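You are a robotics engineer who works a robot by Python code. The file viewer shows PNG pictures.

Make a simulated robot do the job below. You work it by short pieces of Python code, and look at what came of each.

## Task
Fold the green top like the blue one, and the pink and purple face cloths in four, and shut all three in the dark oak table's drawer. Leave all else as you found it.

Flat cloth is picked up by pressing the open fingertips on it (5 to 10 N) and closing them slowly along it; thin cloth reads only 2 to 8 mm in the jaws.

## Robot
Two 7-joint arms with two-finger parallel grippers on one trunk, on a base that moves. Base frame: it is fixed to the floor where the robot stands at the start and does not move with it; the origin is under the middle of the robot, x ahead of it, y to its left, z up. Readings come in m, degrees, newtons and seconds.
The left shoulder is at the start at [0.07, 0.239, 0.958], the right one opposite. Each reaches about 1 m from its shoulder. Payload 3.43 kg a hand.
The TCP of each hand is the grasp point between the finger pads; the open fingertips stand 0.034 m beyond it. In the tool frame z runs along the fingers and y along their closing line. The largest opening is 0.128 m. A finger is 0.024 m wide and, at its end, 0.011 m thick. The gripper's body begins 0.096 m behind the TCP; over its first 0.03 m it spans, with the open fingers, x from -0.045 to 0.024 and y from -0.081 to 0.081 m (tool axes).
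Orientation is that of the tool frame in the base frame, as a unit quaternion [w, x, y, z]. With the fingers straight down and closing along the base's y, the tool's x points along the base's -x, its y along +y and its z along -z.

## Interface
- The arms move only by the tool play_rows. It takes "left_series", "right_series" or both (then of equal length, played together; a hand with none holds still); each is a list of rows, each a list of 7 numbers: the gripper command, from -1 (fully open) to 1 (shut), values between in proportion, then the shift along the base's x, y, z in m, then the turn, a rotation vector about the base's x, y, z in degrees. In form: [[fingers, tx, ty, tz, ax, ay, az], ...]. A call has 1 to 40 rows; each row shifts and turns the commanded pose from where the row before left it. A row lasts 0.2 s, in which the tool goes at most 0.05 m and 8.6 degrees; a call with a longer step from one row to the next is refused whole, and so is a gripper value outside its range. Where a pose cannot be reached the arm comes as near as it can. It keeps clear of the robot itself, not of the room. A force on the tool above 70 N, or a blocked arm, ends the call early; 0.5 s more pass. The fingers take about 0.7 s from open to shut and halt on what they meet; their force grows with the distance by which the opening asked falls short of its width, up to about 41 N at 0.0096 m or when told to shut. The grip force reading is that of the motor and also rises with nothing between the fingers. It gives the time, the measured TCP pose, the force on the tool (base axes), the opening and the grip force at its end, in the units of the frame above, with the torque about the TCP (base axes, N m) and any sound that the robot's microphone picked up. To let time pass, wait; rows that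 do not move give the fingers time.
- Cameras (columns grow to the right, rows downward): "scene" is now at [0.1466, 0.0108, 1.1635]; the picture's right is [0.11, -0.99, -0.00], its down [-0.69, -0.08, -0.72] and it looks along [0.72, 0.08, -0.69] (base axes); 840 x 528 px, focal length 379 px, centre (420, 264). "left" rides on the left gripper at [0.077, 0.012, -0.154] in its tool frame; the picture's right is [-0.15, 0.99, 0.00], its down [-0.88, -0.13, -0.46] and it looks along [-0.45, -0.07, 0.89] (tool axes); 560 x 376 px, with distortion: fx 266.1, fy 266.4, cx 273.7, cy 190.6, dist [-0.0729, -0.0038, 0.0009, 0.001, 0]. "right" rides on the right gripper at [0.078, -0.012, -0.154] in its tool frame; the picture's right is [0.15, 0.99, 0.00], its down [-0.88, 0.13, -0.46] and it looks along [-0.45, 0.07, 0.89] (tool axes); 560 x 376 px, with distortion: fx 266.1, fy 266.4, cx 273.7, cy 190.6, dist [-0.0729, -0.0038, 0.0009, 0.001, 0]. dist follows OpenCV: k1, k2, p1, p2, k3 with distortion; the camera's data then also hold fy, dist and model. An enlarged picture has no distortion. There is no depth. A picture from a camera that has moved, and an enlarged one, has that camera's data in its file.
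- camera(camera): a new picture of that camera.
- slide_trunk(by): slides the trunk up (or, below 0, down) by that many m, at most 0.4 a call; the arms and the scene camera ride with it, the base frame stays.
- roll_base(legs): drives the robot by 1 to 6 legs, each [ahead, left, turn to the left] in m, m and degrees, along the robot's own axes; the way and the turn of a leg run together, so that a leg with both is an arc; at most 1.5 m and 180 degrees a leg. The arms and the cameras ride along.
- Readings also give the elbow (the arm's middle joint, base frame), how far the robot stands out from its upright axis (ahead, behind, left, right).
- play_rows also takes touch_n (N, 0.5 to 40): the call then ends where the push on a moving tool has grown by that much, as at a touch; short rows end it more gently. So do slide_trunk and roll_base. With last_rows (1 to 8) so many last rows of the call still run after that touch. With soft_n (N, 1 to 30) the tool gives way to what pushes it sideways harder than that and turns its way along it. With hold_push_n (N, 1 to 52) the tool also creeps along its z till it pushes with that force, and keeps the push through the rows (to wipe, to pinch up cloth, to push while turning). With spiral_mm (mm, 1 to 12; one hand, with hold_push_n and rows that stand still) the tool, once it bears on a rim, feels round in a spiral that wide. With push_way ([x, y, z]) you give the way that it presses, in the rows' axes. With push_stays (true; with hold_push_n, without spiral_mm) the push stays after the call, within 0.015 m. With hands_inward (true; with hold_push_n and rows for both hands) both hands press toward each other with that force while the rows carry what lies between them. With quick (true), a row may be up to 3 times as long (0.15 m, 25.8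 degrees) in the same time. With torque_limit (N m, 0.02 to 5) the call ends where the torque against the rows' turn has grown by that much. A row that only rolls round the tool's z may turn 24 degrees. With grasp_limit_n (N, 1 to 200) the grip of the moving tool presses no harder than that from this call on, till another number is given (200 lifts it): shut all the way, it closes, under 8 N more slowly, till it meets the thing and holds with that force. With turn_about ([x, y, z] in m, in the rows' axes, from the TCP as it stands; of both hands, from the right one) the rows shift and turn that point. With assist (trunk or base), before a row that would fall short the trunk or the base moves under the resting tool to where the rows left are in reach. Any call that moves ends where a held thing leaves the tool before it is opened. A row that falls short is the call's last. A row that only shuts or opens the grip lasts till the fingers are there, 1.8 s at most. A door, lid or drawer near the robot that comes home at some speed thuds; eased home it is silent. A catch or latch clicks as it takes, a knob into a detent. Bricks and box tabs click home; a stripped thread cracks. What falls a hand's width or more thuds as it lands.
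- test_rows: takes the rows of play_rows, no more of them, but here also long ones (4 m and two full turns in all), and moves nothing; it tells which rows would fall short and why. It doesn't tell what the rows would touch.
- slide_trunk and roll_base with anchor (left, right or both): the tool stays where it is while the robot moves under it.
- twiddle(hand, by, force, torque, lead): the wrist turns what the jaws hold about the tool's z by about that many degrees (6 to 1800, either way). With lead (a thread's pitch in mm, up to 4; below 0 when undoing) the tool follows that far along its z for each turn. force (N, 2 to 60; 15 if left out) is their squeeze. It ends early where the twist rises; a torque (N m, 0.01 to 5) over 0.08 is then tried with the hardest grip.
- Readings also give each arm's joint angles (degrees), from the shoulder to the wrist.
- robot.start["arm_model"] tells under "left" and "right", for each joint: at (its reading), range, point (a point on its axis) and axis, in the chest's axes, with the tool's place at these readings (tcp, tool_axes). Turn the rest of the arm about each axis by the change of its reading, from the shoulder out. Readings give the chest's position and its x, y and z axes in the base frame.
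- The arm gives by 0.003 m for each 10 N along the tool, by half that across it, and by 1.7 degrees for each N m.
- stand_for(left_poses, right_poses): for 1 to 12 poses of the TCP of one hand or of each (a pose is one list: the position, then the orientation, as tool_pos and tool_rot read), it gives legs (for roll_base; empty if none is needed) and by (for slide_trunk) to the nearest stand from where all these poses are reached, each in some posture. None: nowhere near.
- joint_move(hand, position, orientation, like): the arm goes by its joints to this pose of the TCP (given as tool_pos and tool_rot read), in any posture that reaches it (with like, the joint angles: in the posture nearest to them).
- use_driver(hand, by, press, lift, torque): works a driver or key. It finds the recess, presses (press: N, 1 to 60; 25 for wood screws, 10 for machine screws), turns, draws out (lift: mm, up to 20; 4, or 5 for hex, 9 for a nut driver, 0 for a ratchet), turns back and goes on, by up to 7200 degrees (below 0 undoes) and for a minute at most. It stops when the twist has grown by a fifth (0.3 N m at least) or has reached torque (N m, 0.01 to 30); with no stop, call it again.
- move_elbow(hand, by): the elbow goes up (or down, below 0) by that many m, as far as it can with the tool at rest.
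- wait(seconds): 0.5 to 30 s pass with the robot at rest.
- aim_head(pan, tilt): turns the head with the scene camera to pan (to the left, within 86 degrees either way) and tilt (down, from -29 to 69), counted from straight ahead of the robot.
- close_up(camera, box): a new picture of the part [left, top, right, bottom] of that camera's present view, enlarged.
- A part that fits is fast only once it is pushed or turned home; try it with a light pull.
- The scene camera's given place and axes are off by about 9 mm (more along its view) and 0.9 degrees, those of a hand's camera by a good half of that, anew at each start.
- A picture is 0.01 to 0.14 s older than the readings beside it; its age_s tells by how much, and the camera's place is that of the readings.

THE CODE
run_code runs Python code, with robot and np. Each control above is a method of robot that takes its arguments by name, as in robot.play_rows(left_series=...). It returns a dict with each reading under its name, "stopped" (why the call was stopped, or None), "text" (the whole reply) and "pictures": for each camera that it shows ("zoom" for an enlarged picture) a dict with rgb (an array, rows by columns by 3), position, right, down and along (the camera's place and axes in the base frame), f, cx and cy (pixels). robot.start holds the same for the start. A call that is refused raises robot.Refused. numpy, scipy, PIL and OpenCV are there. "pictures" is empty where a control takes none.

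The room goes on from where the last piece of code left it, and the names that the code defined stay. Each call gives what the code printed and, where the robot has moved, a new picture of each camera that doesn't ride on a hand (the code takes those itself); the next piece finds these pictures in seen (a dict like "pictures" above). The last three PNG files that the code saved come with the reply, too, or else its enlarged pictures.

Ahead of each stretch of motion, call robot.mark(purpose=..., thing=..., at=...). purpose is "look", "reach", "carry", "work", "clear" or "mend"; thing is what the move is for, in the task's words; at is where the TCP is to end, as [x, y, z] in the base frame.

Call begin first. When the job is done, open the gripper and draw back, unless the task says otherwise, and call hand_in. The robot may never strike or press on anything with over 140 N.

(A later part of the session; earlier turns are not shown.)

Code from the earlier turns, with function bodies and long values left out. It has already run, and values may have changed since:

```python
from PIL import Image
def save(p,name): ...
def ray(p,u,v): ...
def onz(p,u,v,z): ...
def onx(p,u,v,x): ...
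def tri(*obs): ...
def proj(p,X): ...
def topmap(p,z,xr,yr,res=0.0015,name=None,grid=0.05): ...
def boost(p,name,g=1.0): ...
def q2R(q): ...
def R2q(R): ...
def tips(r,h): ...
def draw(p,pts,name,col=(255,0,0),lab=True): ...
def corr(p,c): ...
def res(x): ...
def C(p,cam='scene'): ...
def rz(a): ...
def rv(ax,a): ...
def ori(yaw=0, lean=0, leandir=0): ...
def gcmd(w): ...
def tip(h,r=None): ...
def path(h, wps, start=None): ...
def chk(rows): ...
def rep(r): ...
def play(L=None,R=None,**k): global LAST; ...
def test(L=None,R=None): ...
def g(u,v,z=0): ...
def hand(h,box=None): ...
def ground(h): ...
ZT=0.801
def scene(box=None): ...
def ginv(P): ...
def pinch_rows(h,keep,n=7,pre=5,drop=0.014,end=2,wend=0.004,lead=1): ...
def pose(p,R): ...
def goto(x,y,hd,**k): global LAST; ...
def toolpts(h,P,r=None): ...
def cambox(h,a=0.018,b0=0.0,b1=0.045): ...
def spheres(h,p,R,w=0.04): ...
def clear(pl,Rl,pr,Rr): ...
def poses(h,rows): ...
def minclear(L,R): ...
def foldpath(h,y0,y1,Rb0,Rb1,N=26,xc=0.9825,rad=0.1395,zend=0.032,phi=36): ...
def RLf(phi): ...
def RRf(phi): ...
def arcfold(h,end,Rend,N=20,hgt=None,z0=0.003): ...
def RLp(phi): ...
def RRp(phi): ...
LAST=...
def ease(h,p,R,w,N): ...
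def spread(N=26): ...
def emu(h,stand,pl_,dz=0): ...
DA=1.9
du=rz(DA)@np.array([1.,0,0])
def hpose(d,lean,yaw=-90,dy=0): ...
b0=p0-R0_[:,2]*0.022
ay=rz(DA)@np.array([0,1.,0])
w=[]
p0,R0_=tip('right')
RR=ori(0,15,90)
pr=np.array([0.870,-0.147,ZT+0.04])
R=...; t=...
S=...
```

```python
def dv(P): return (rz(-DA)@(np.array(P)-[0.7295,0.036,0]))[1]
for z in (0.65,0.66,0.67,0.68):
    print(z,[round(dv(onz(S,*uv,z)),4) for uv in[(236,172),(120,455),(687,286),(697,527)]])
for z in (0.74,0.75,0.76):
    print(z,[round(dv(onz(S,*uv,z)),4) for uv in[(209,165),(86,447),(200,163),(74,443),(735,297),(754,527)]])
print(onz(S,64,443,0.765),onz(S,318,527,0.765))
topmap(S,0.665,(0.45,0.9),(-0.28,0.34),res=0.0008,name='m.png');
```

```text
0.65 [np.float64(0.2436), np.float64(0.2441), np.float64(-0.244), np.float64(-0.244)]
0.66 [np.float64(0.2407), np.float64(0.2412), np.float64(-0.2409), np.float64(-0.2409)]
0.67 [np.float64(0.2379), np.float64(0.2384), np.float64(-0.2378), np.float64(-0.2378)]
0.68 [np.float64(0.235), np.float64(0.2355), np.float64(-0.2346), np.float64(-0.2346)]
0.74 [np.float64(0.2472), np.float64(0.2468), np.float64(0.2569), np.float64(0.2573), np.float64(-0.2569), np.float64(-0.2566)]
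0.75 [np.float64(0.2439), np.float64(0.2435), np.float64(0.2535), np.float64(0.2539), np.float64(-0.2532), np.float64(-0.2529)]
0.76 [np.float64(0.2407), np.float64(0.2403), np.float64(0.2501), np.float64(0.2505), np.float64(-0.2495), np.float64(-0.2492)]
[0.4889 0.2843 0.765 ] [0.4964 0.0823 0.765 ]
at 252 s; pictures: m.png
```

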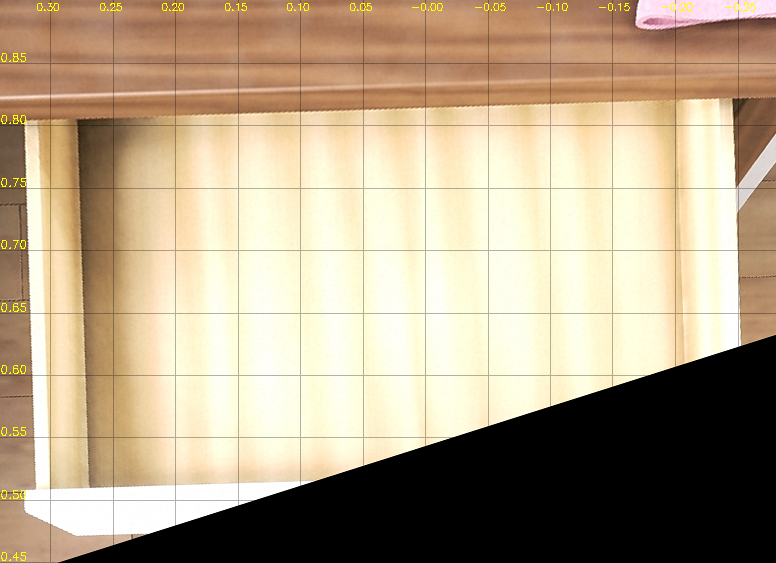

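```python
R=pinch_rows('right',-1,n=9,pre=6,drop=0.022,wend=0.012); R[0][2]=0.004
robot.mark(purpose='reach',thing='pink face cloth',at=[0.87,-0.157,0.845])
r=play(None,R,hold_push_n=7)
PR=hand('right',[150,30,410,250]); a=np.asarray(PR['rgb']).astype(float)/255; Image.fromarray((a**2.5*255).astype(np.uint8)).save('r.png')
S=scene([550,300,690,415]); save(S,'s.png')
```

```text
t 256.2 stopped None
left tip [0.7733 0.3564 0.97  ] w 0.044 gf 0.0 F [0.9, 1.1, -0.1] elb [0.51, 0.565, 1.295] q [97.2, 41.5, -103.4, 99.1, -86.1, 80.6, -10.4]
right tip [ 0.8702 -0.1675  0.8111] w 0.011 gf 40.8 F [0.1, 1.7, 7.4] elb [0.74, -0.356, 1.25] q [91.1, 33.1, -122.1, 92.0, -95.7, 73.2, -106.6]
base [0.2095, -0.0079, 12.0] out [0.69, 0.3, 0.58, 0.54] chest [0.2169, -0.0065, 1.2593]
["right joints allow a turn about the tool's z of: [280.0, -60.0]", 'stops so far: 2']
at 256 s; pictures: scene, r.png, s.png
```

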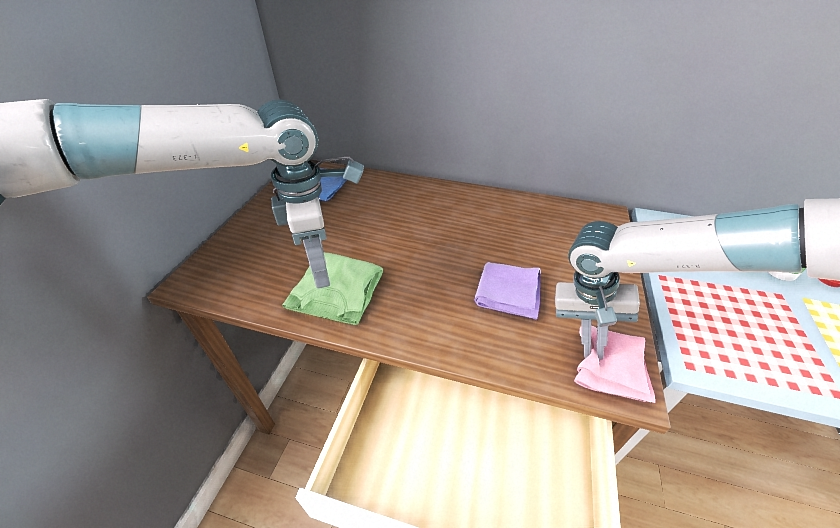

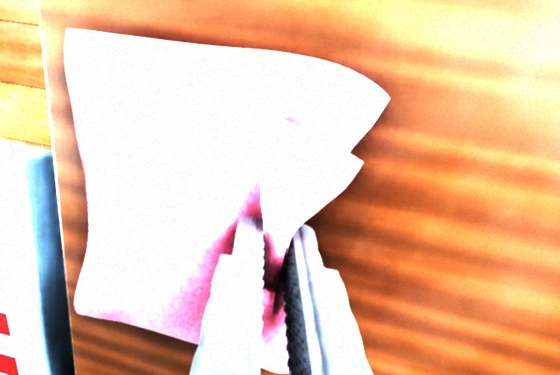

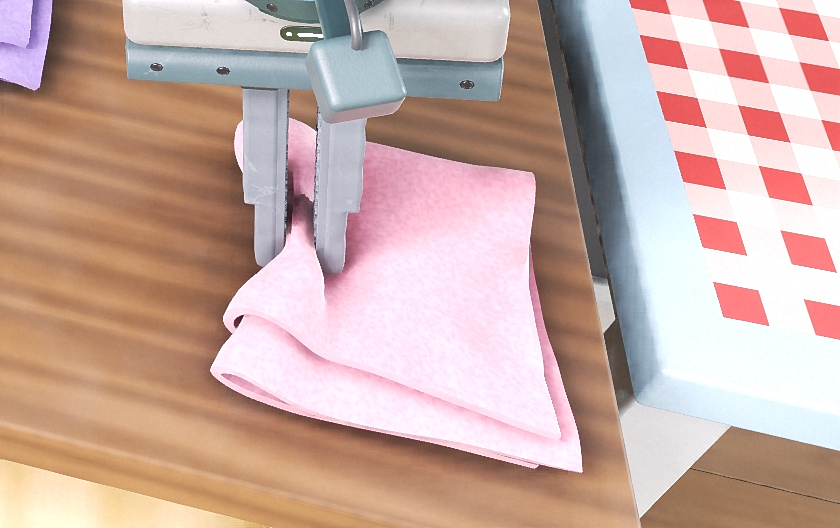

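```python
robot.mark(purpose='carry',thing='pink face cloth',at=[0.66,-0.075,0.71])
R=path('right',[(4,[0.868,-0.172,0.855],ori(0,22,90),0),(9,[0.83,-0.18,0.925],ori(0,30,90),0),(15,[0.68,-0.15,0.915],ori(1,33,91),0),(19,[0.655,-0.14,0.83],ori(2,35,92),0)])
t=test(None,R)
if 'every row is in reach' in t['text'] and chk(R)[1]<0.05:
    r=play(None,R)
    PR=hand('right'); a=np.asarray(PR['rgb']).astype(float)/255; Image.fromarray((a**2.5*255).astype(np.uint8)).save('r.png')
    S=scene([470,370,700,528]); save(S,'s.png')
```

```text
R (19, np.float64(0.0323), np.float64(1.6))
every row is in reach
t 260.6 stopped None
left tip [0.7736 0.3563 0.97  ] w 0.044 gf 0.1 F [0.5, 1.1, 0.4] elb [0.51, 0.565, 1.296] q [97.1, 41.5, -103.5, 99.2, -86.2, 80.5, -10.3]
right tip [ 0.6545 -0.1412  0.8278] w 0.0103 gf 40.9 F [-0.1, -1.4, -1.3] elb [0.759, -0.245, 1.239] q [89.7, 17.7, -127.6, 119.6, -95.6, 89.8, -66.3]
base [0.2095, -0.0079, 12.0] out [0.69, 0.3, 0.58, 0.42] chest [0.2175, -0.0065, 1.2608]
["right joints allow a turn about the tool's z of: [240.0, -100.0]", 'stops so far: 2']
at 261 s; pictures: scene, r.png, s.png
```

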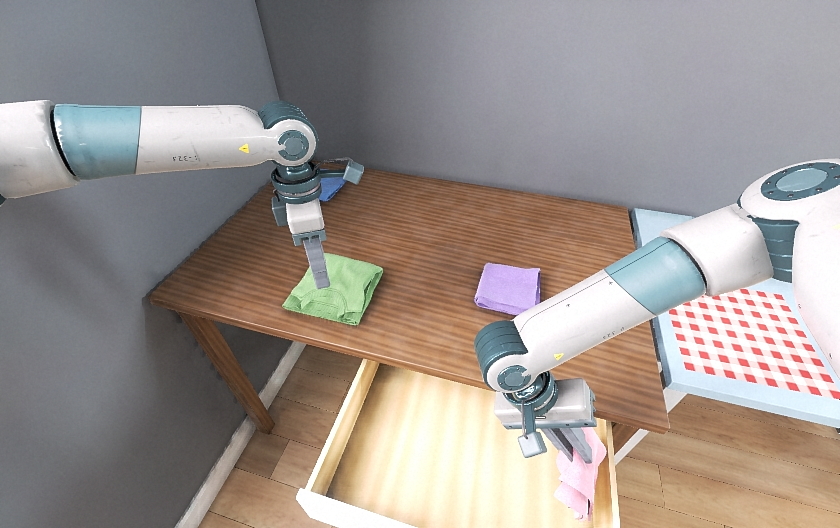

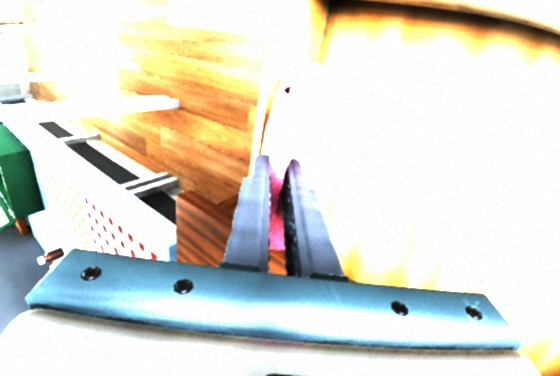

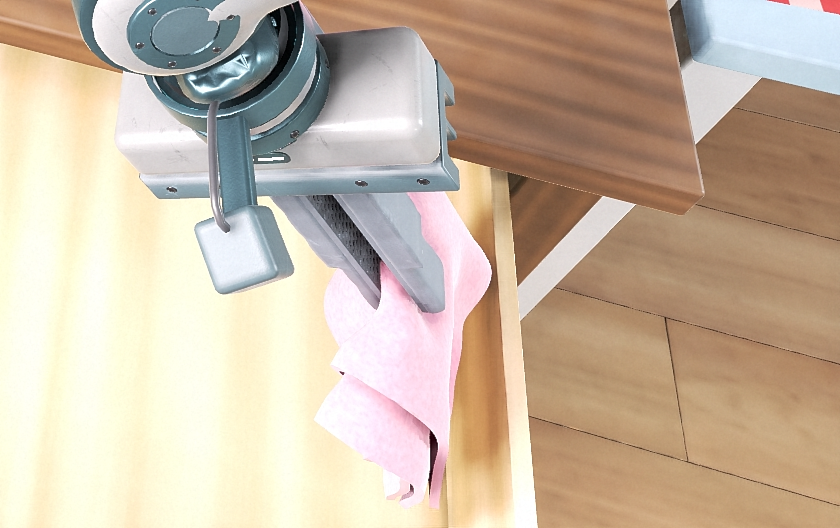

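```python
ZF=0.663
Rl=ori(2,38,92)
R=path('right',[(4,[0.658,-0.174,0.792],Rl,0),(7,[0.658,-0.155,0.765],Rl,0),(11,[0.658,-0.118,0.738],Rl,0),(14,[0.658,-0.098,0.712],Rl,0),(17,[0.658,-0.09,0.69],Rl,0)])
t=test(None,R)
if 'every row is in reach' in t['text'] and chk(R)[1]<0.05:
    r=play(None,R)
    PR=hand('right'); a=np.asarray(PR['rgb']).astype(float)/255; Image.fromarray((a**2.5*255).astype(np.uint8)).save('r.png')
    S=scene([450,380,650,528]); save(S,'s.png')
```

```text
R (17, np.float64(0.0168), np.float64(0.75))
every row is in reach
t 264.6 stopped None
left tip [0.7736 0.3567 0.9699] w 0.044 gf 0.1 F [0.9, 0.9, 0.0] elb [0.51, 0.565, 1.296] q [97.2, 41.5, -103.4, 99.2, -86.2, 80.6, -10.4]
right tip [ 0.6583 -0.0894  0.6894] w 0.0103 gf 41.2 F [-0.1, -1.5, -0.8] elb [0.731, -0.175, 1.116] q [72.9, 7.7, -128.5, 95.7, -102.4, 89.5, -71.9]
base [0.2095, -0.0079, 12.0] out [0.69, 0.3, 0.58, 0.34] chest [0.2174, -0.0061, 1.2601]
["right joints allow a turn about the tool's z of: [250.0, -100.0]", 'stops so far: 2']
at 265 s; pictures: scene, r.png, s.png
```

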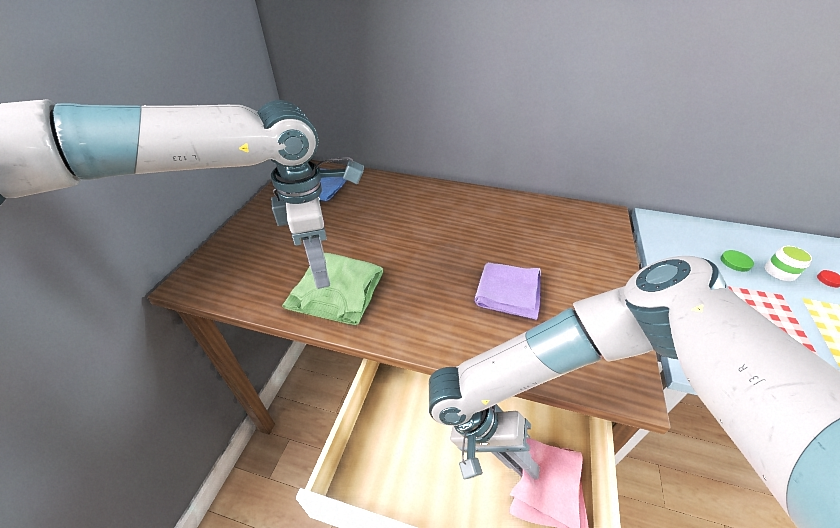

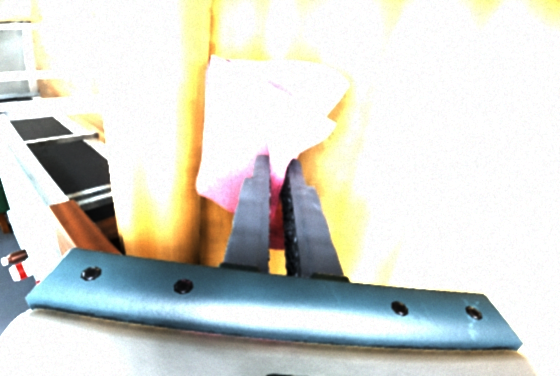

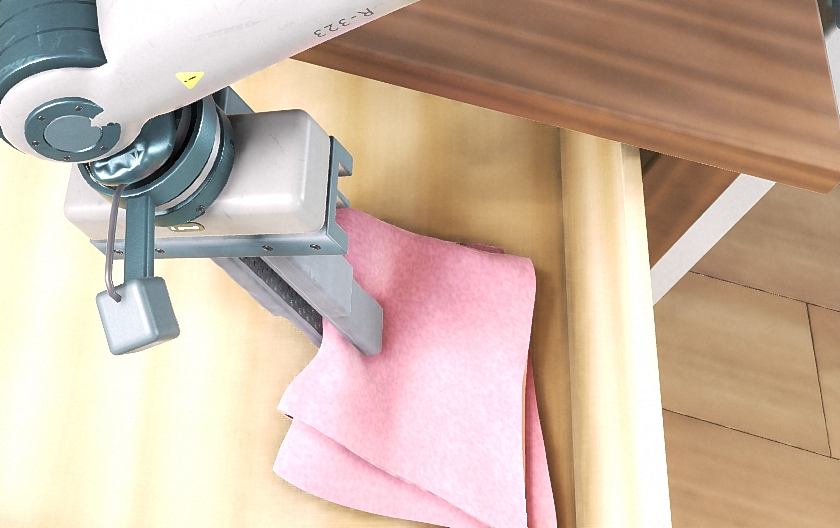

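```python
robot.mark(purpose='clear',thing='pink face cloth',at=[0.75,0.04,0.93])
R=path('right',[(2,[0.658,-0.094,0.685],Rl,0),(5,[0.658,-0.09,0.688],Rl,0.03),(9,[0.657,-0.055,0.73],ori(2,36,92),0.04),(14,[0.67,-0.02,0.85],ori(2,24,100),0.05),(19,[0.80,0.03,0.90],ori(1,17,105),0.054)])
print(minclear(None,R)); t=test(None,R)
if 'every row is in reach' in t['text'] and chk(R)[1]<0.05:
    r=play(None,R)
    robot.mark(purpose='reach',thing='purple face cloth',at=[0.995,0.08,0.875])
    r=goto(0.275,-0.008,12)
    robot.mark(purpose='look',thing='drawer',at=list(LAST['right_tool_pos']))
    r=robot.aim_head(pan=-6,tilt=60); LAST=r; print(r['head pan, tilt'])
```

```text
0.098
R (19, np.float64(0.0386), np.float64(2.53))
every row is in reach
t 268.8 stopped None
left tip [0.7738 0.3566 0.9697] w 0.044 gf 0.1 F [0.5, 0.7, 0.0] elb [0.509, 0.566, 1.295] q [97.4, 41.5, -103.4, 99.3, -86.0, 80.8, -10.3]
right tip [0.7999 0.0292 0.8994] w 0.0526 gf 0.1 F [0.0, -0.8, -0.3] elb [0.76, -0.216, 1.268] q [92.8, 14.5, -109.2, 96.0, -92.4, 88.0, -87.5]
base [0.2095, -0.0079, 12.0] out [0.7, 0.3, 0.58, 0.39] chest [0.2181, -0.0061, 1.2577]
["right joints allow a turn about the tool's z of: [260.0, -80.0]", 'stops so far: 2']
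t 270.8 stopped None
left tip [0.8402 0.3564 0.9699] w 0.044 gf 0.0 F [1.0, 0.8, 0.5] elb [0.576, 0.565, 1.295] q [97.4, 41.5, -103.3, 99.2, -86.0, 80.7, -10.4]
right tip [0.8664 0.0292 0.8999] w 0.0526 gf 0.1 F [-0.1, -0.5, -0.6] elb [0.826, -0.217, 1.268] q [92.9, 14.5, -109.2, 96.1, -92.7, 87.9, -87.3]
base [0.2757, -0.0117, 11.7] out [0.7, 0.3, 0.58, 0.39] chest [0.2836, -0.0058, 1.2578]
['stops so far: 2']
[-6.0, 60.0]
at 272 s; pictures: scene
```

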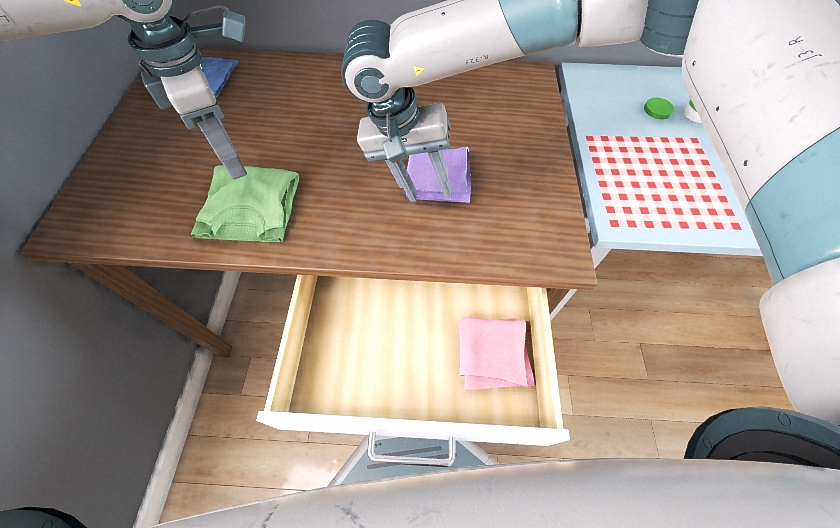

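```python
S=scene([430,295,570,405]); save(S,'s.png'); topmap(S,0.675,(0.52,0.78),(-0.24,0.0),res=0.0005,name='m.png',grid=0.02);
RR=ori(0,15,90); pr=np.array([1.003,0.072,ZT+0.04])
R=path('right',[(6,pr+[-0.02,0.002,0.035],RR,0.054),(9,pr,RR,0.054)]); test(None,R)
R2=path('right',[(6,pr+[-0.02,0.002,0.035],RR,0.054),(9,pr-[0,0,0.034],RR,0.054)]); test(None,R2); print(minclear(None,R2))
```

```text
R (9, np.float64(0.0298), np.float64(0.75))
every row is in reach
R (9, np.float64(0.0298), np.float64(0.75))
every row is in reach
0.076
at 272 s; pictures: scene, s.png, m.png
```

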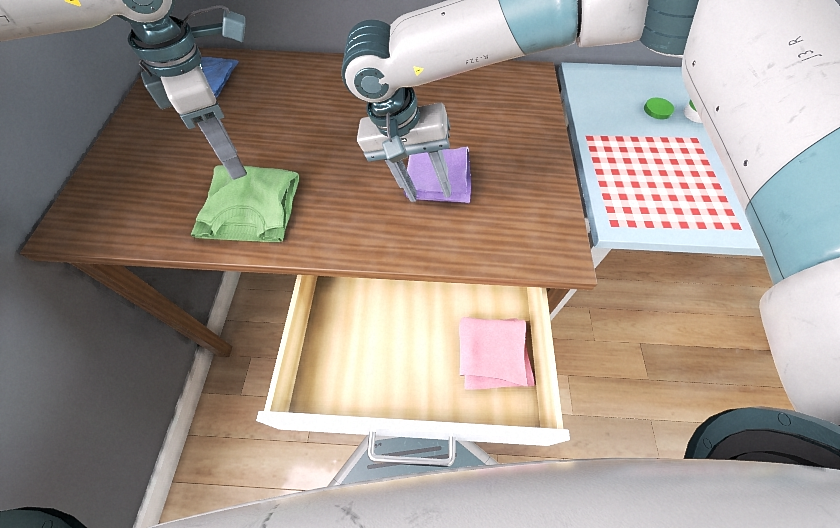

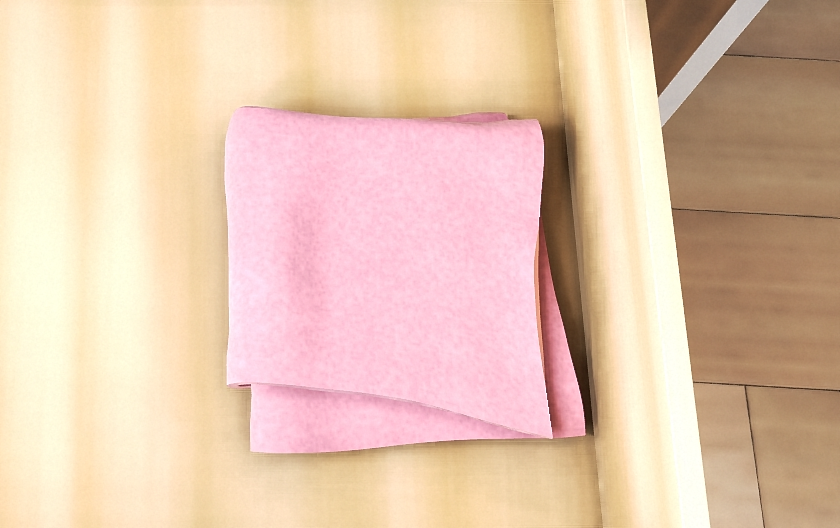

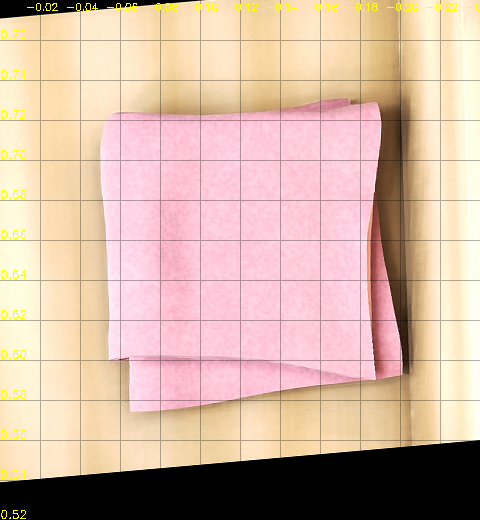

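```python
robot.mark(purpose='reach',thing='purple face cloth',at=list(pr-RR[:,2]*0.034))
r=play(None,R)
PR=hand('right'); draw(PR,tips(LAST,'right')-[0,0,0.026],'r.png',lab=False)
print(onz(PR,312,120,0.812),onz(PR,300,200,0.812))
```

```text
t 274.2 stopped None
left tip [0.8403 0.3563 0.9698] w 0.044 gf 0.2 F [0.2, 0.8, 0.0] elb [0.576, 0.565, 1.295] q [97.4, 41.5, -103.3, 99.3, -86.0, 80.8, -10.3]
right tip [1.003  0.0719 0.8413] w 0.0526 gf 0.0 F [-0.1, -0.7, 0.0] elb [0.809, -0.123, 1.204] q [84.0, 1.8, -107.7, 49.9, -90.3, 85.5, -118.6]
base [0.2757, -0.0117, 11.7] out [0.8, 0.3, 0.58, 0.31] chest [0.2844, -0.0054, 1.2578]
["right joints allow a turn about the tool's z of: [290.0, -50.0]", 'stops so far: 2']
[0.9657 0.0873 0.812 ] [1.0369 0.092  0.812 ]
at 274 s; pictures: scene, r.png
```

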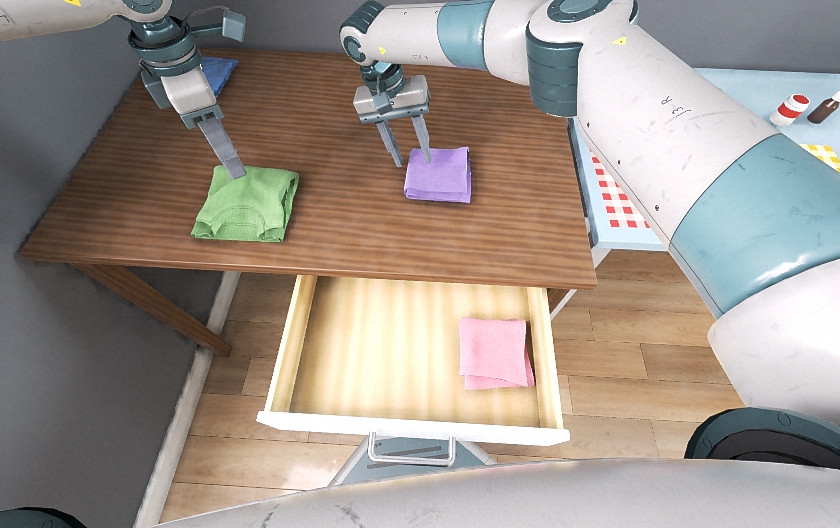

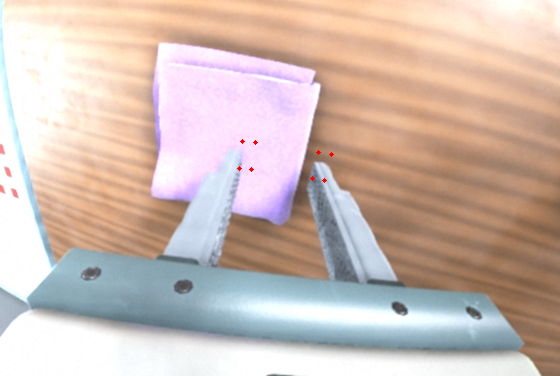

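```python
R=pinch_rows('right',-1,n=9,pre=6,drop=0.023,wend=0.012); R[0][2]=0.003
robot.mark(purpose='reach',thing='purple face cloth',at=[1.003,0.062,0.845])
r=play(None,R,hold_push_n=7)
PR=hand('right',[150,30,410,250]); a=np.asarray(PR['rgb']).astype(float)/255; Image.fromarray((a**2*255).astype(np.uint8)).save('r.png')
S=scene([370,120,500,220]); save(S,'s.png')
```

```text
t 278.1 stopped None
left tip [0.8399 0.3562 0.97  ] w 0.044 gf 0.0 F [0.2, 1.3, -0.1] elb [0.576, 0.565, 1.295] q [97.4, 41.5, -103.4, 99.2, -86.0, 80.8, -10.3]
right tip [1.0042 0.0528 0.8114] w 0.0092 gf 41.3 F [0.6, 1.3, 6.7] elb [0.81, -0.137, 1.187] q [81.9, 3.7, -108.7, 51.0, -92.0, 82.8, -118.7]
base [0.2757, -0.0117, 11.7] out [0.79, 0.3, 0.58, 0.32] chest [0.2832, -0.0055, 1.2579]
["right joints allow a turn about the tool's z of: [290.0, -50.0]", 'stops so far: 2']
at 278 s; pictures: scene, r.png, s.png
```

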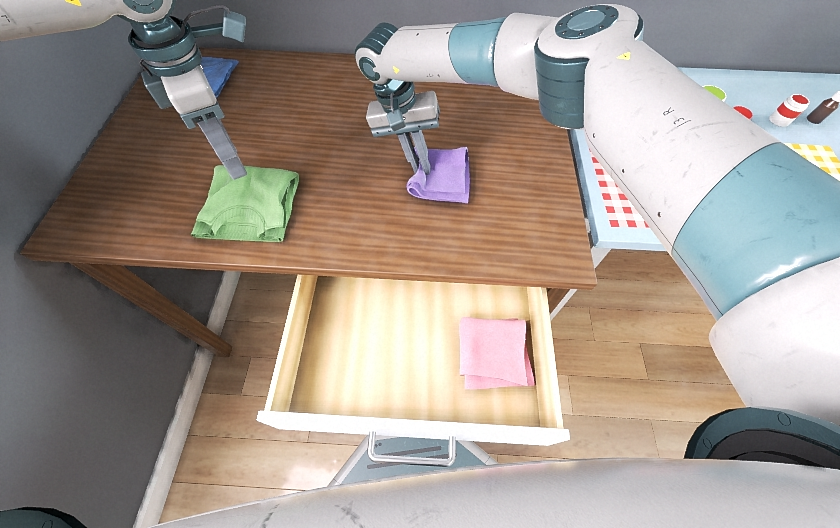

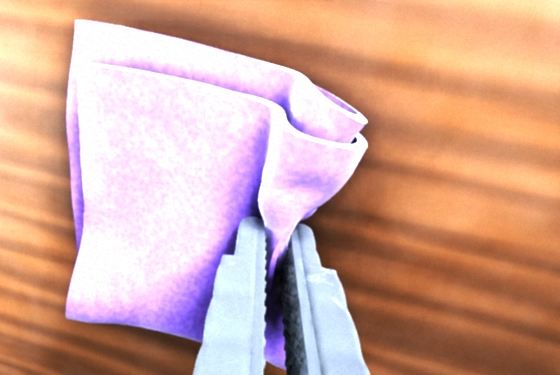

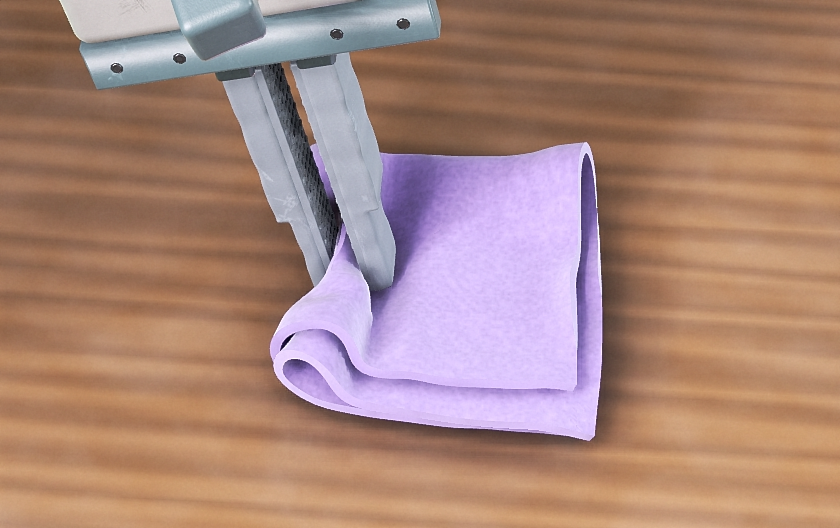

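```python
robot.mark(purpose='carry',thing='purple face cloth',at=[0.592,0.07,0.715])
Rl=ori(2,36,92)
R=path('right',[(4,[1.0,0.048,0.855],ori(0,19,90),0),(9,[0.94,0.025,0.925],ori(0,25,90),0),(18,[0.66,-0.02,0.92],ori(1,32,91),0),(23,[0.594,-0.035,0.84],ori(2,35,92),0),(26,[0.594,-0.036,0.792],Rl,0),(29,[0.594,-0.016,0.765],Rl,0),(33,[0.594,0.021,0.738],Rl,0),(36,[0.594,0.041,0.712],Rl,0),(39,[0.594,0.049,0.689],Rl,0)])
print(minclear(None,R)); t=test(None,R)
if 'every row is in reach' in t['text'] and chk(R)[1]<0.05:
    r=play(None,R)
    PR=hand('right'); a=np.asarray(PR['rgb']).astype(float)/255; Image.fromarray((a**2.5*255).astype(np.uint8)).save('r.png')
    S=scene([350,290,570,440]); save(S,'s.png')
```

```text
0.066
R (39, np.float64(0.0383), np.float64(1.2))
every row is in reach
t 286.5 stopped None
left tip [0.8402 0.3561 0.9701] w 0.044 gf 0.0 F [0.1, 0.8, 0.1] elb [0.577, 0.565, 1.295] q [97.4, 41.4, -103.3, 99.1, -85.9, 80.8, -10.4]
right tip [0.5923 0.0482 0.6866] w 0.009 gf 40.8 F [0.0, -1.3, -0.8] elb [0.74, -0.047, 1.074] q [66.3, -10.7, -124.7, 90.9, -96.9, 93.0, -58.6]
base [0.2757, -0.0117, 11.7] out [0.69, 0.3, 0.58, 0.31] chest [0.283, -0.0052, 1.2575]
["right joints allow a turn about the tool's z of: [230.0, -110.0]", 'stops so far: 2']
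at 287 s; pictures: scene, r.png, s.png
```

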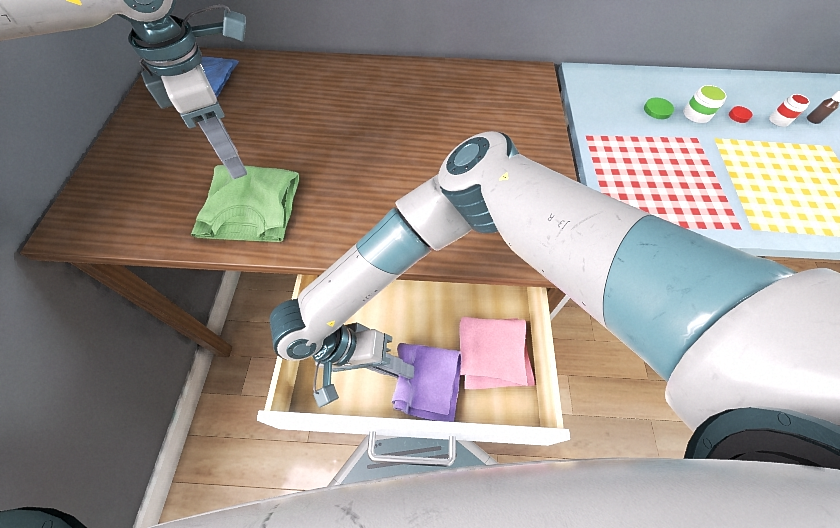

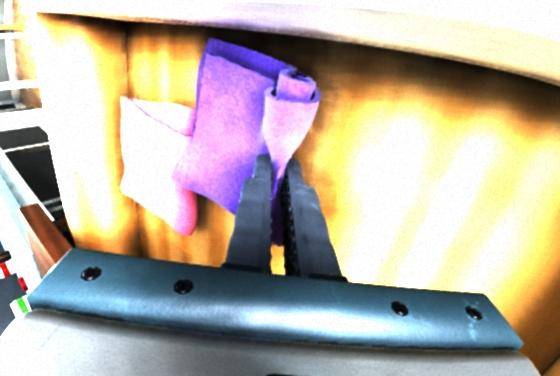

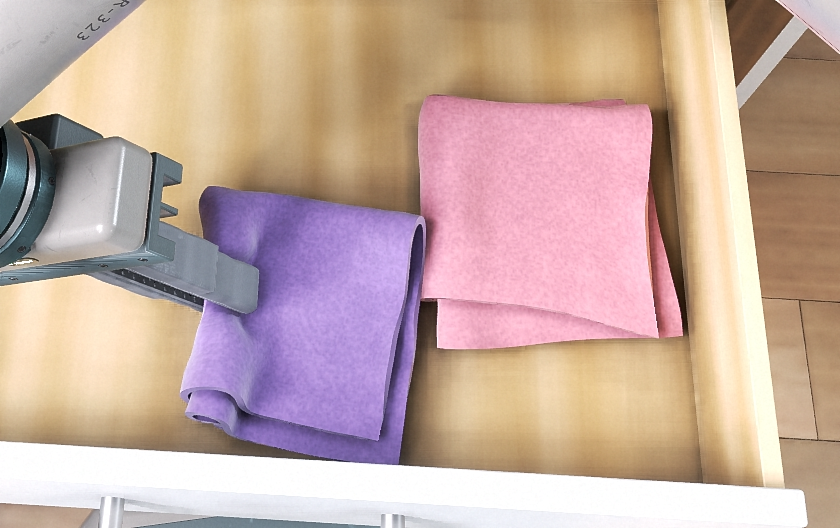

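```python
robot.mark(purpose='carry',thing='purple face cloth',at=[0.6,0.063,0.712])
Rl2=ori(11,36,101)
R=path('right',[(5,[0.603,0.044,0.684],Rl2,0)]); t=test(None,R)
if 'every row is in reach' in t['text']:
    r=play(None,R)
    robot.mark(purpose='clear',thing='purple face cloth',at=[0.62,0.1,0.88])
    R=path('right',[(3,[0.602,0.048,0.687],Rl2,0.03),(7,[0.597,0.08,0.728],ori(9,31,101),0.04),(13,[0.63,0.11,0.85],ori(-15,14,110),0.055)]); t=test(None,R)
    if 'every row is in reach' in t['text']:
        r=play(None,R)
        S=scene([350,290,570,440]); save(S,'s.png')
        SG=scene([170,145,320,260]); save(SG,'g.png')
```

```text
R (5, np.float64(0.0018), np.float64(1.87))
every row is in reach
t 287.9 stopped None
left tip [0.8401 0.3563 0.9699] w 0.044 gf 0.1 F [0.3, 1.1, 0.3] elb [0.577, 0.565, 1.294] q [97.4, 41.4, -103.3, 99.1, -85.9, 80.8, -10.4]
right tip [0.6031 0.0444 0.6841] w 0.009 gf 41.2 F [-0.3, -1.0, -0.5] elb [0.736, -0.037, 1.078] q [67.0, -12.4, -127.6, 92.0, -99.8, 93.7, -63.7]
base [0.2757, -0.0117, 11.7] out [0.69, 0.3, 0.58, 0.31] chest [0.2828, -0.005, 1.2574]
["right joints allow a turn about the tool's z of: [240.0, -100.0]", 'stops so far: 2']
R (13, np.float64(0.0275), np.float64(5.0))
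every row is in reach
t 291.3 stopped None
left tip [0.8401 0.3565 0.9698] w 0.044 gf 0.0 F [0.2, 0.9, 0.3] elb [0.577, 0.565, 1.294] q [97.4, 41.4, -103.3, 99.1, -85.9, 80.8, -10.4]
right tip [0.6309 0.1099 0.8496] w 0.055 gf 0.0 F [-0.3, -0.4, -0.5] elb [0.8, -0.096, 1.191] q [82.4, -1.9, -107.4, 115.7, -99.9, 91.1, -33.5]
base [0.2757, -0.0117, 11.7] out [0.69, 0.3, 0.58, 0.3] chest [0.2832, -0.0052, 1.2574]
["right joints allow a turn about the tool's z of: [210.0, -140.0]", 'stops so far: 2']
at 291 s; pictures: scene, s.png, g.png
```

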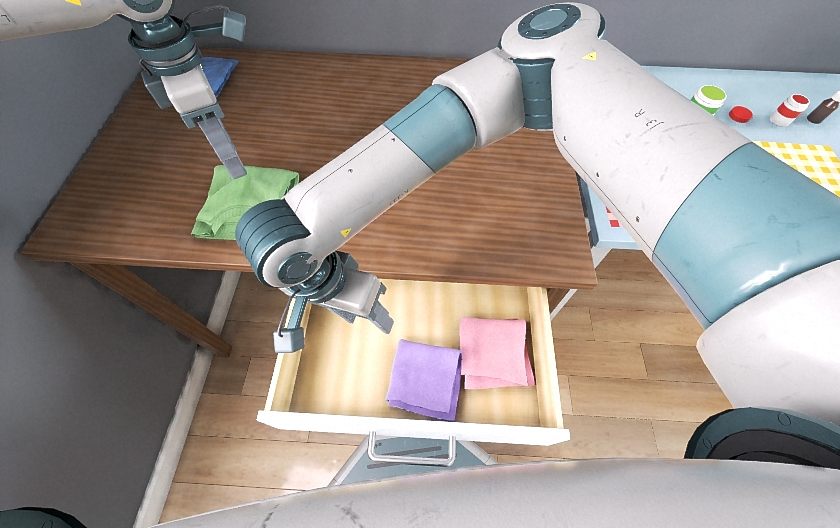

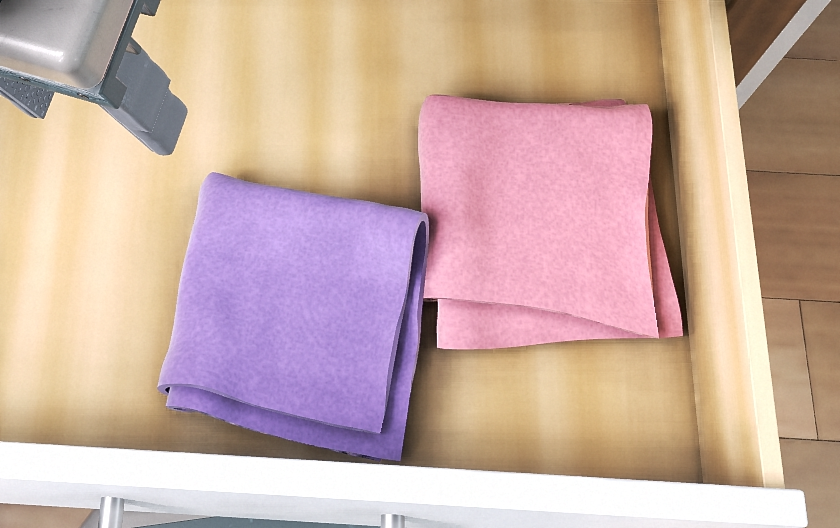

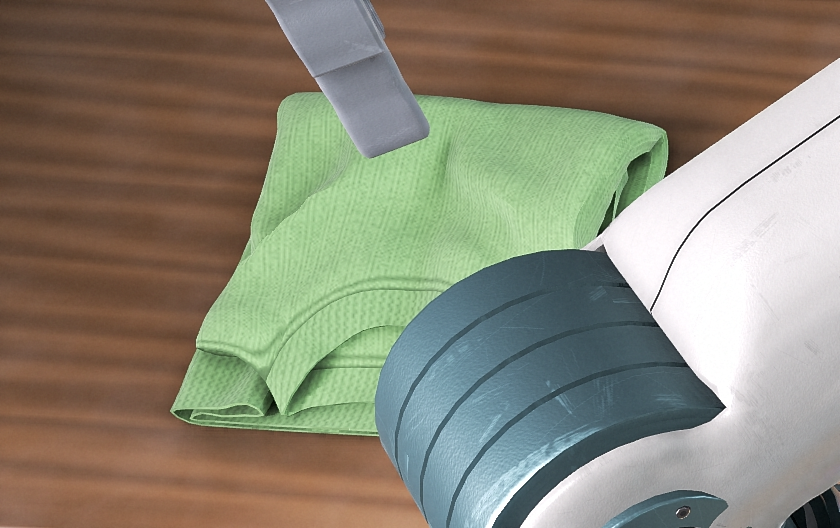

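```python
SA=scene([250,260,580,450]); topmap(SA,0.675,(0.46,0.84),(-0.24,0.32),res=0.0008,name='m.png',grid=0.02);
PL=hand('left',[130,0,480,235]); save(PL,'l.png')
topmap(SG,0.812,(0.77,1.0),(0.29,0.53),res=0.0004,name='m2.png',grid=0.02);
```

```text
at 291 s; pictures: m.png, l.png, m2.png
```

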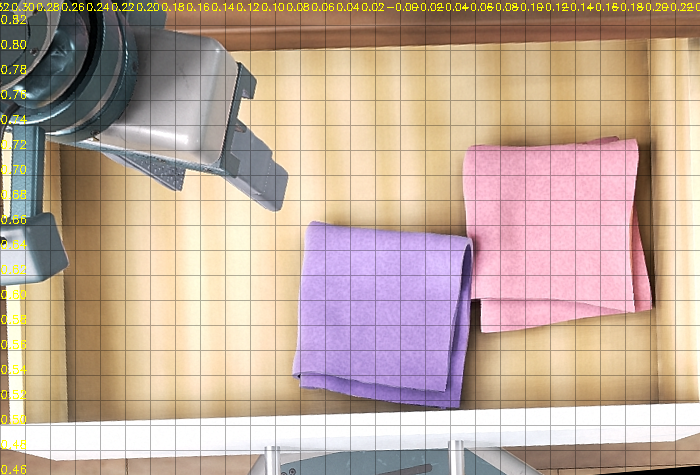

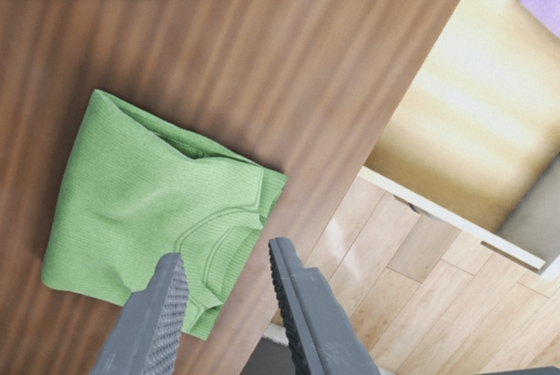

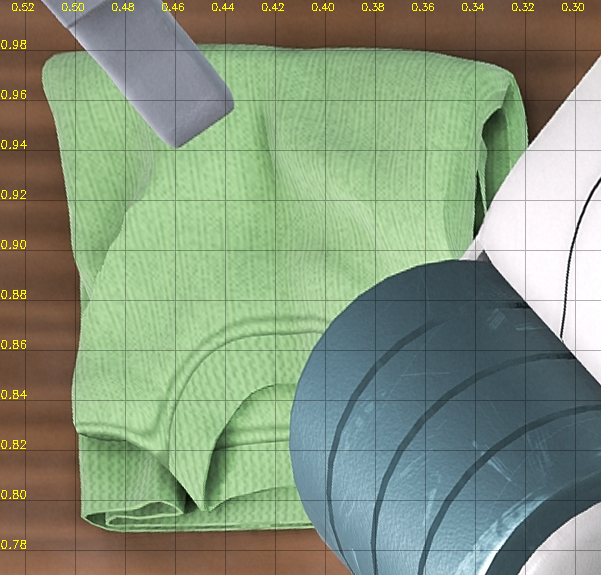

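```python
print(onz(PL,287,177,0.806),onz(PL,264,168,0.818),onz(PL,207,340,0.806))
def Rg(out,back=8): return rv([0,1,0],-back)@ori(-89,out,-89)
def Lg(out,back=8): return rv([0,1,0],-back)@ori(91,out,91)
pr=np.array([0.8225,0.346,ZT+0.036])
robot.mark(purpose='reach',thing='green top',at=list(pr+[0,0,0.034]))
L=path('left',[(8,[0.83,0.52,0.92],Lg(5),0.06),(17,[0.82,0.535,0.875],Lg(6),0.066)])
R=path('right',[(6,[0.70,0.19,0.885],ori(-48,6,180),0.06),(13,pr+[-0.008,-0.018,0.035],Rg(8),0.062),(17,pr,Rg(7),0.062)])
print(minclear(L,R)); t=test(L,R)
if 'every row is in reach' in t['text'] and minclear(L,R)>0.02:
    r=play(L,R)
    PR=hand('right'); draw(PR,tips(LAST,'right')-[0,0,0.028],'r.png',lab=False)
```

```text
[0.802  0.3142 0.806 ] [0.8252 0.3158 0.818 ] [0.7933 0.4964 0.806 ]
0.033
L (17, np.float64(0.0301), np.float64(4.43))
R (17, np.float64(0.0312), np.float64(6.05))
every row is in reach
t 295.9 stopped None
left tip [0.8213 0.533  0.8748] w 0.066 gf 0.1 F [0.8, 0.9, 0.0] elb [0.464, 0.636, 1.237] q [85.8, 59.4, -102.0, 90.7, -89.7, 64.8, -70.4]
right tip [0.8223 0.346  0.8369] w 0.0612 gf 0.0 F [0.2, 0.5, 0.9] elb [0.759, -0.023, 1.155] q [75.4, -12.6, -94.8, 65.8, -111.1, 76.2, 1.9]
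base [0.2757, -0.0117, 11.7] out [0.7, 0.3, 0.67, 0.31] chest [0.2831, -0.004, 1.2608]
["left joints allow a turn about the tool's z of: [100.0, -240.0]", "right joints allow a turn about the tool's z of: [190.0, -170.0]", 'stops so far: 2']
at 296 s; pictures: scene, r.png
```

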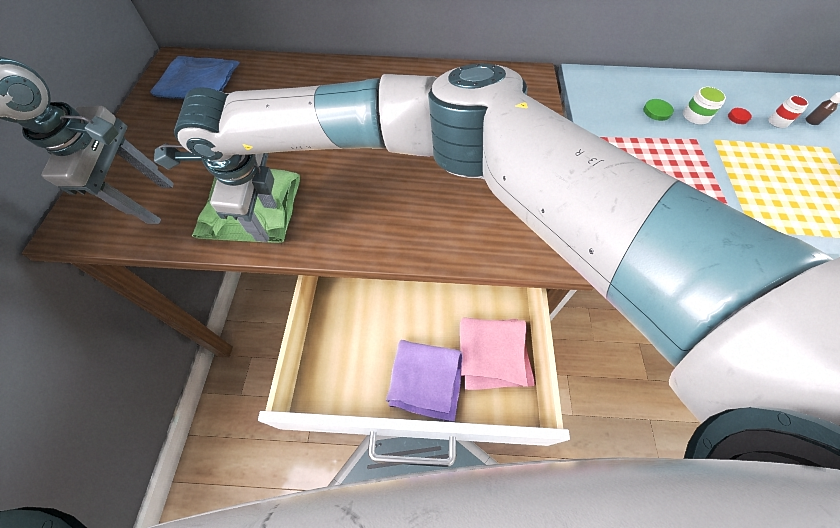

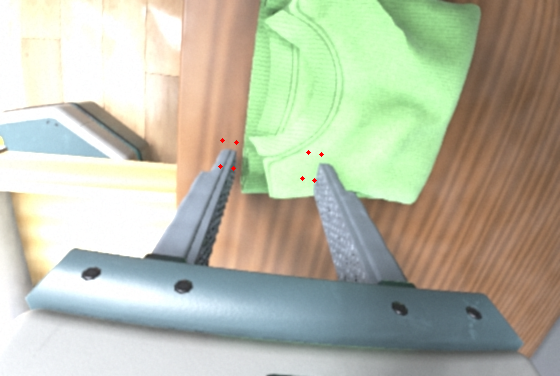

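```python
R=pinch_rows('right',1,n=10,pre=6,drop=0.022,wend=0.006); R[0][2]=-0.006; R[0][1]=-0.001
print(minclear(None,R))
robot.mark(purpose='reach',thing='green top',at=[0.845,0.337,0.84])
r=play(None,R,hold_push_n=7)
PR=hand('right',[150,30,410,250]); a=np.asarray(PR['rgb']).astype(float)/255; Image.fromarray((a**2*255).astype(np.uint8)).save('r.png')
S=scene([170,145,320,260]); save(S,'s.png')
PL=hand('left',[130,0,430,200]); save(PL,'l.png')
```

```text
0.043
t 300.0 stopped None
left tip [0.821  0.5327 0.8745] w 0.066 gf 0.0 F [1.0, 1.1, -0.2] elb [0.464, 0.636, 1.236] q [85.8, 59.3, -102.0, 90.5, -89.7, 64.7, -70.4]
right tip [0.8491 0.3413 0.81  ] w 0.0097 gf 39.5 F [-2.1, 0.9, 6.2] elb [0.754, -0.022, 1.142] q [73.5, -12.9, -95.5, 59.3, -111.0, 72.9, -3.6]
base [0.2757, -0.0117, 11.7] out [0.7, 0.3, 0.67, 0.31] chest [0.2821, -0.0043, 1.2608]
["right joints allow a turn about the tool's z of: [190.0, -170.0]", 'stops so far: 2']
at 300 s; pictures: scene, r.png, s.png, l.png
```

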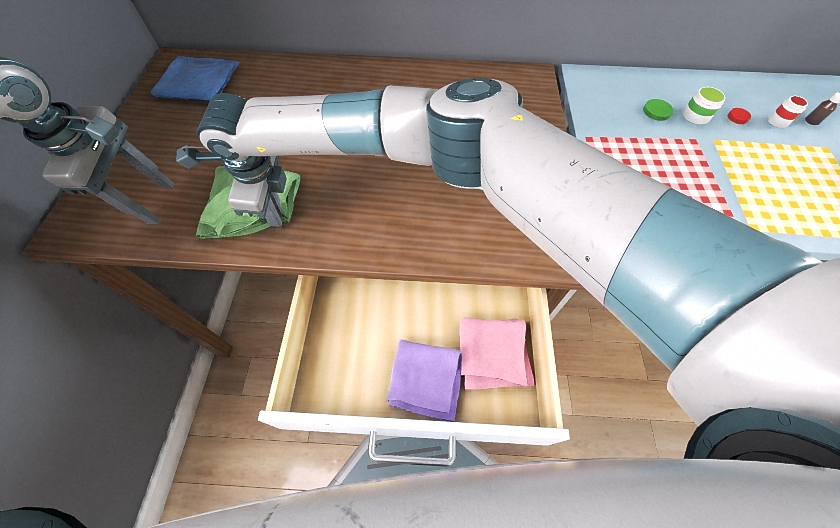

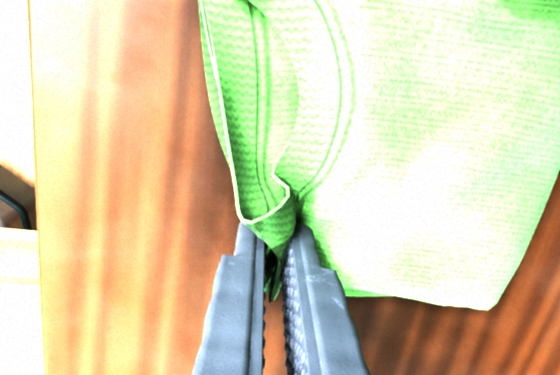

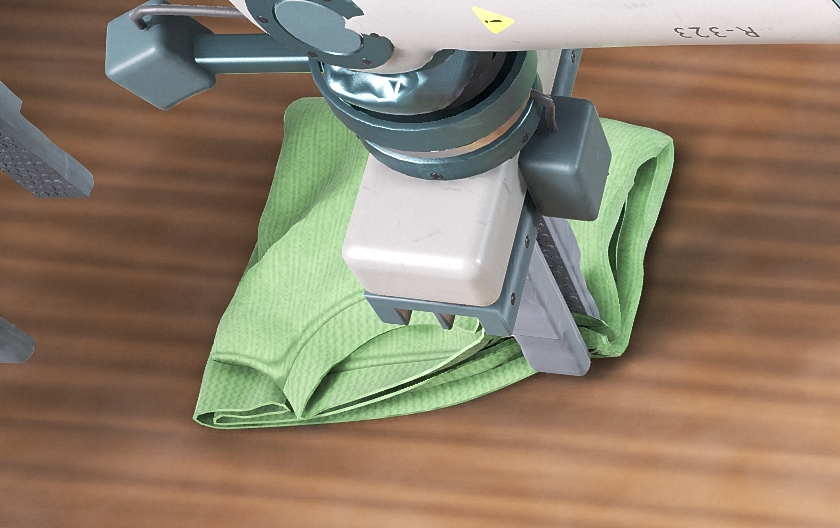

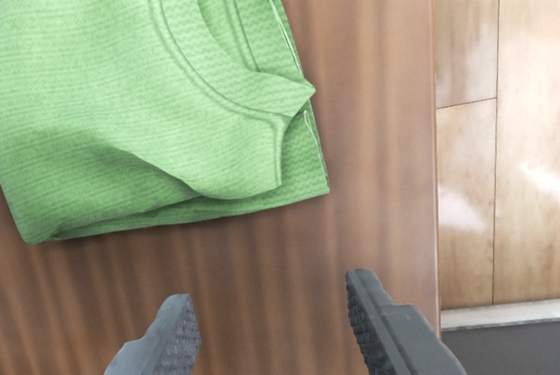

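```python
print('hemL',onz(PL,329,192,0.806),'shoulderL',onz(PL,281,186,0.818),'edge',onz(PL,235,199,0.818),onz(PL,318,130,0.806),'collar',onz(PL,315,91,0.815))
pR,_=tip('right')
pl=np.array([0.8185,0.4745,ZT+0.036])
robot.mark(purpose='reach',thing='green top',at=list(pl+[0,0,0.034]))
L=path('left',[(2,[0.821,0.528,0.874],Lg(6),0.066),(7,pl+[0,0.004,0.012],Lg(3),0.066),(9,pl,Lg(3),0.066)])
R=path('right',[(5,pR+[0,0,0.008],Rg(27),0),(9,pR+[0,0,0.008],Rg(27),0)])
print(minclear(L,R)); t=test(L,R)
if 'every row is in reach' in t['text'] and minclear(L,R)>0.015:
    r=play(L,R)
    PL=hand('left'); draw(PL,tips(LAST,'left')-[0,0,0.028],'l.png',lab=False)
```

```text
hemL [0.7949 0.4908 0.806 ] shoulderL [0.8182 0.4846 0.818 ] edge [0.8427 0.488  0.818 ] [0.7981 0.461  0.806 ] collar [0.7977 0.445  0.815 ]
0.039
L (9, np.float64(0.0147), np.float64(0.6))
R (9, np.float64(0.0031), np.float64(4.02))
every row is in reach
t 302.3 stopped None
left tip [0.8186 0.4743 0.8372] w 0.066 gf 0.1 F [1.4, 0.2, 0.1] elb [0.49, 0.623, 1.224] q [84.3, 55.3, -105.6, 97.0, -97.7, 61.7, -57.5]
right tip [0.85   0.3402 0.8162] w 0.0095 gf 39.0 F [0.4, 1.2, 2.1] elb [0.782, -0.118, 1.107] q [69.3, 0.6, -91.8, 76.9, -117.8, 56.6, -0.3]
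base [0.2757, -0.0117, 11.7] out [0.68, 0.3, 0.66, 0.3] chest [0.2831, -0.0048, 1.2594]
["left joints allow a turn about the tool's z of: [110.0, -230.0]", "right joints allow a turn about the tool's z of: [200.0, -180.0]", 'stops so far: 2']
at 302 s; pictures: scene, l.png
```

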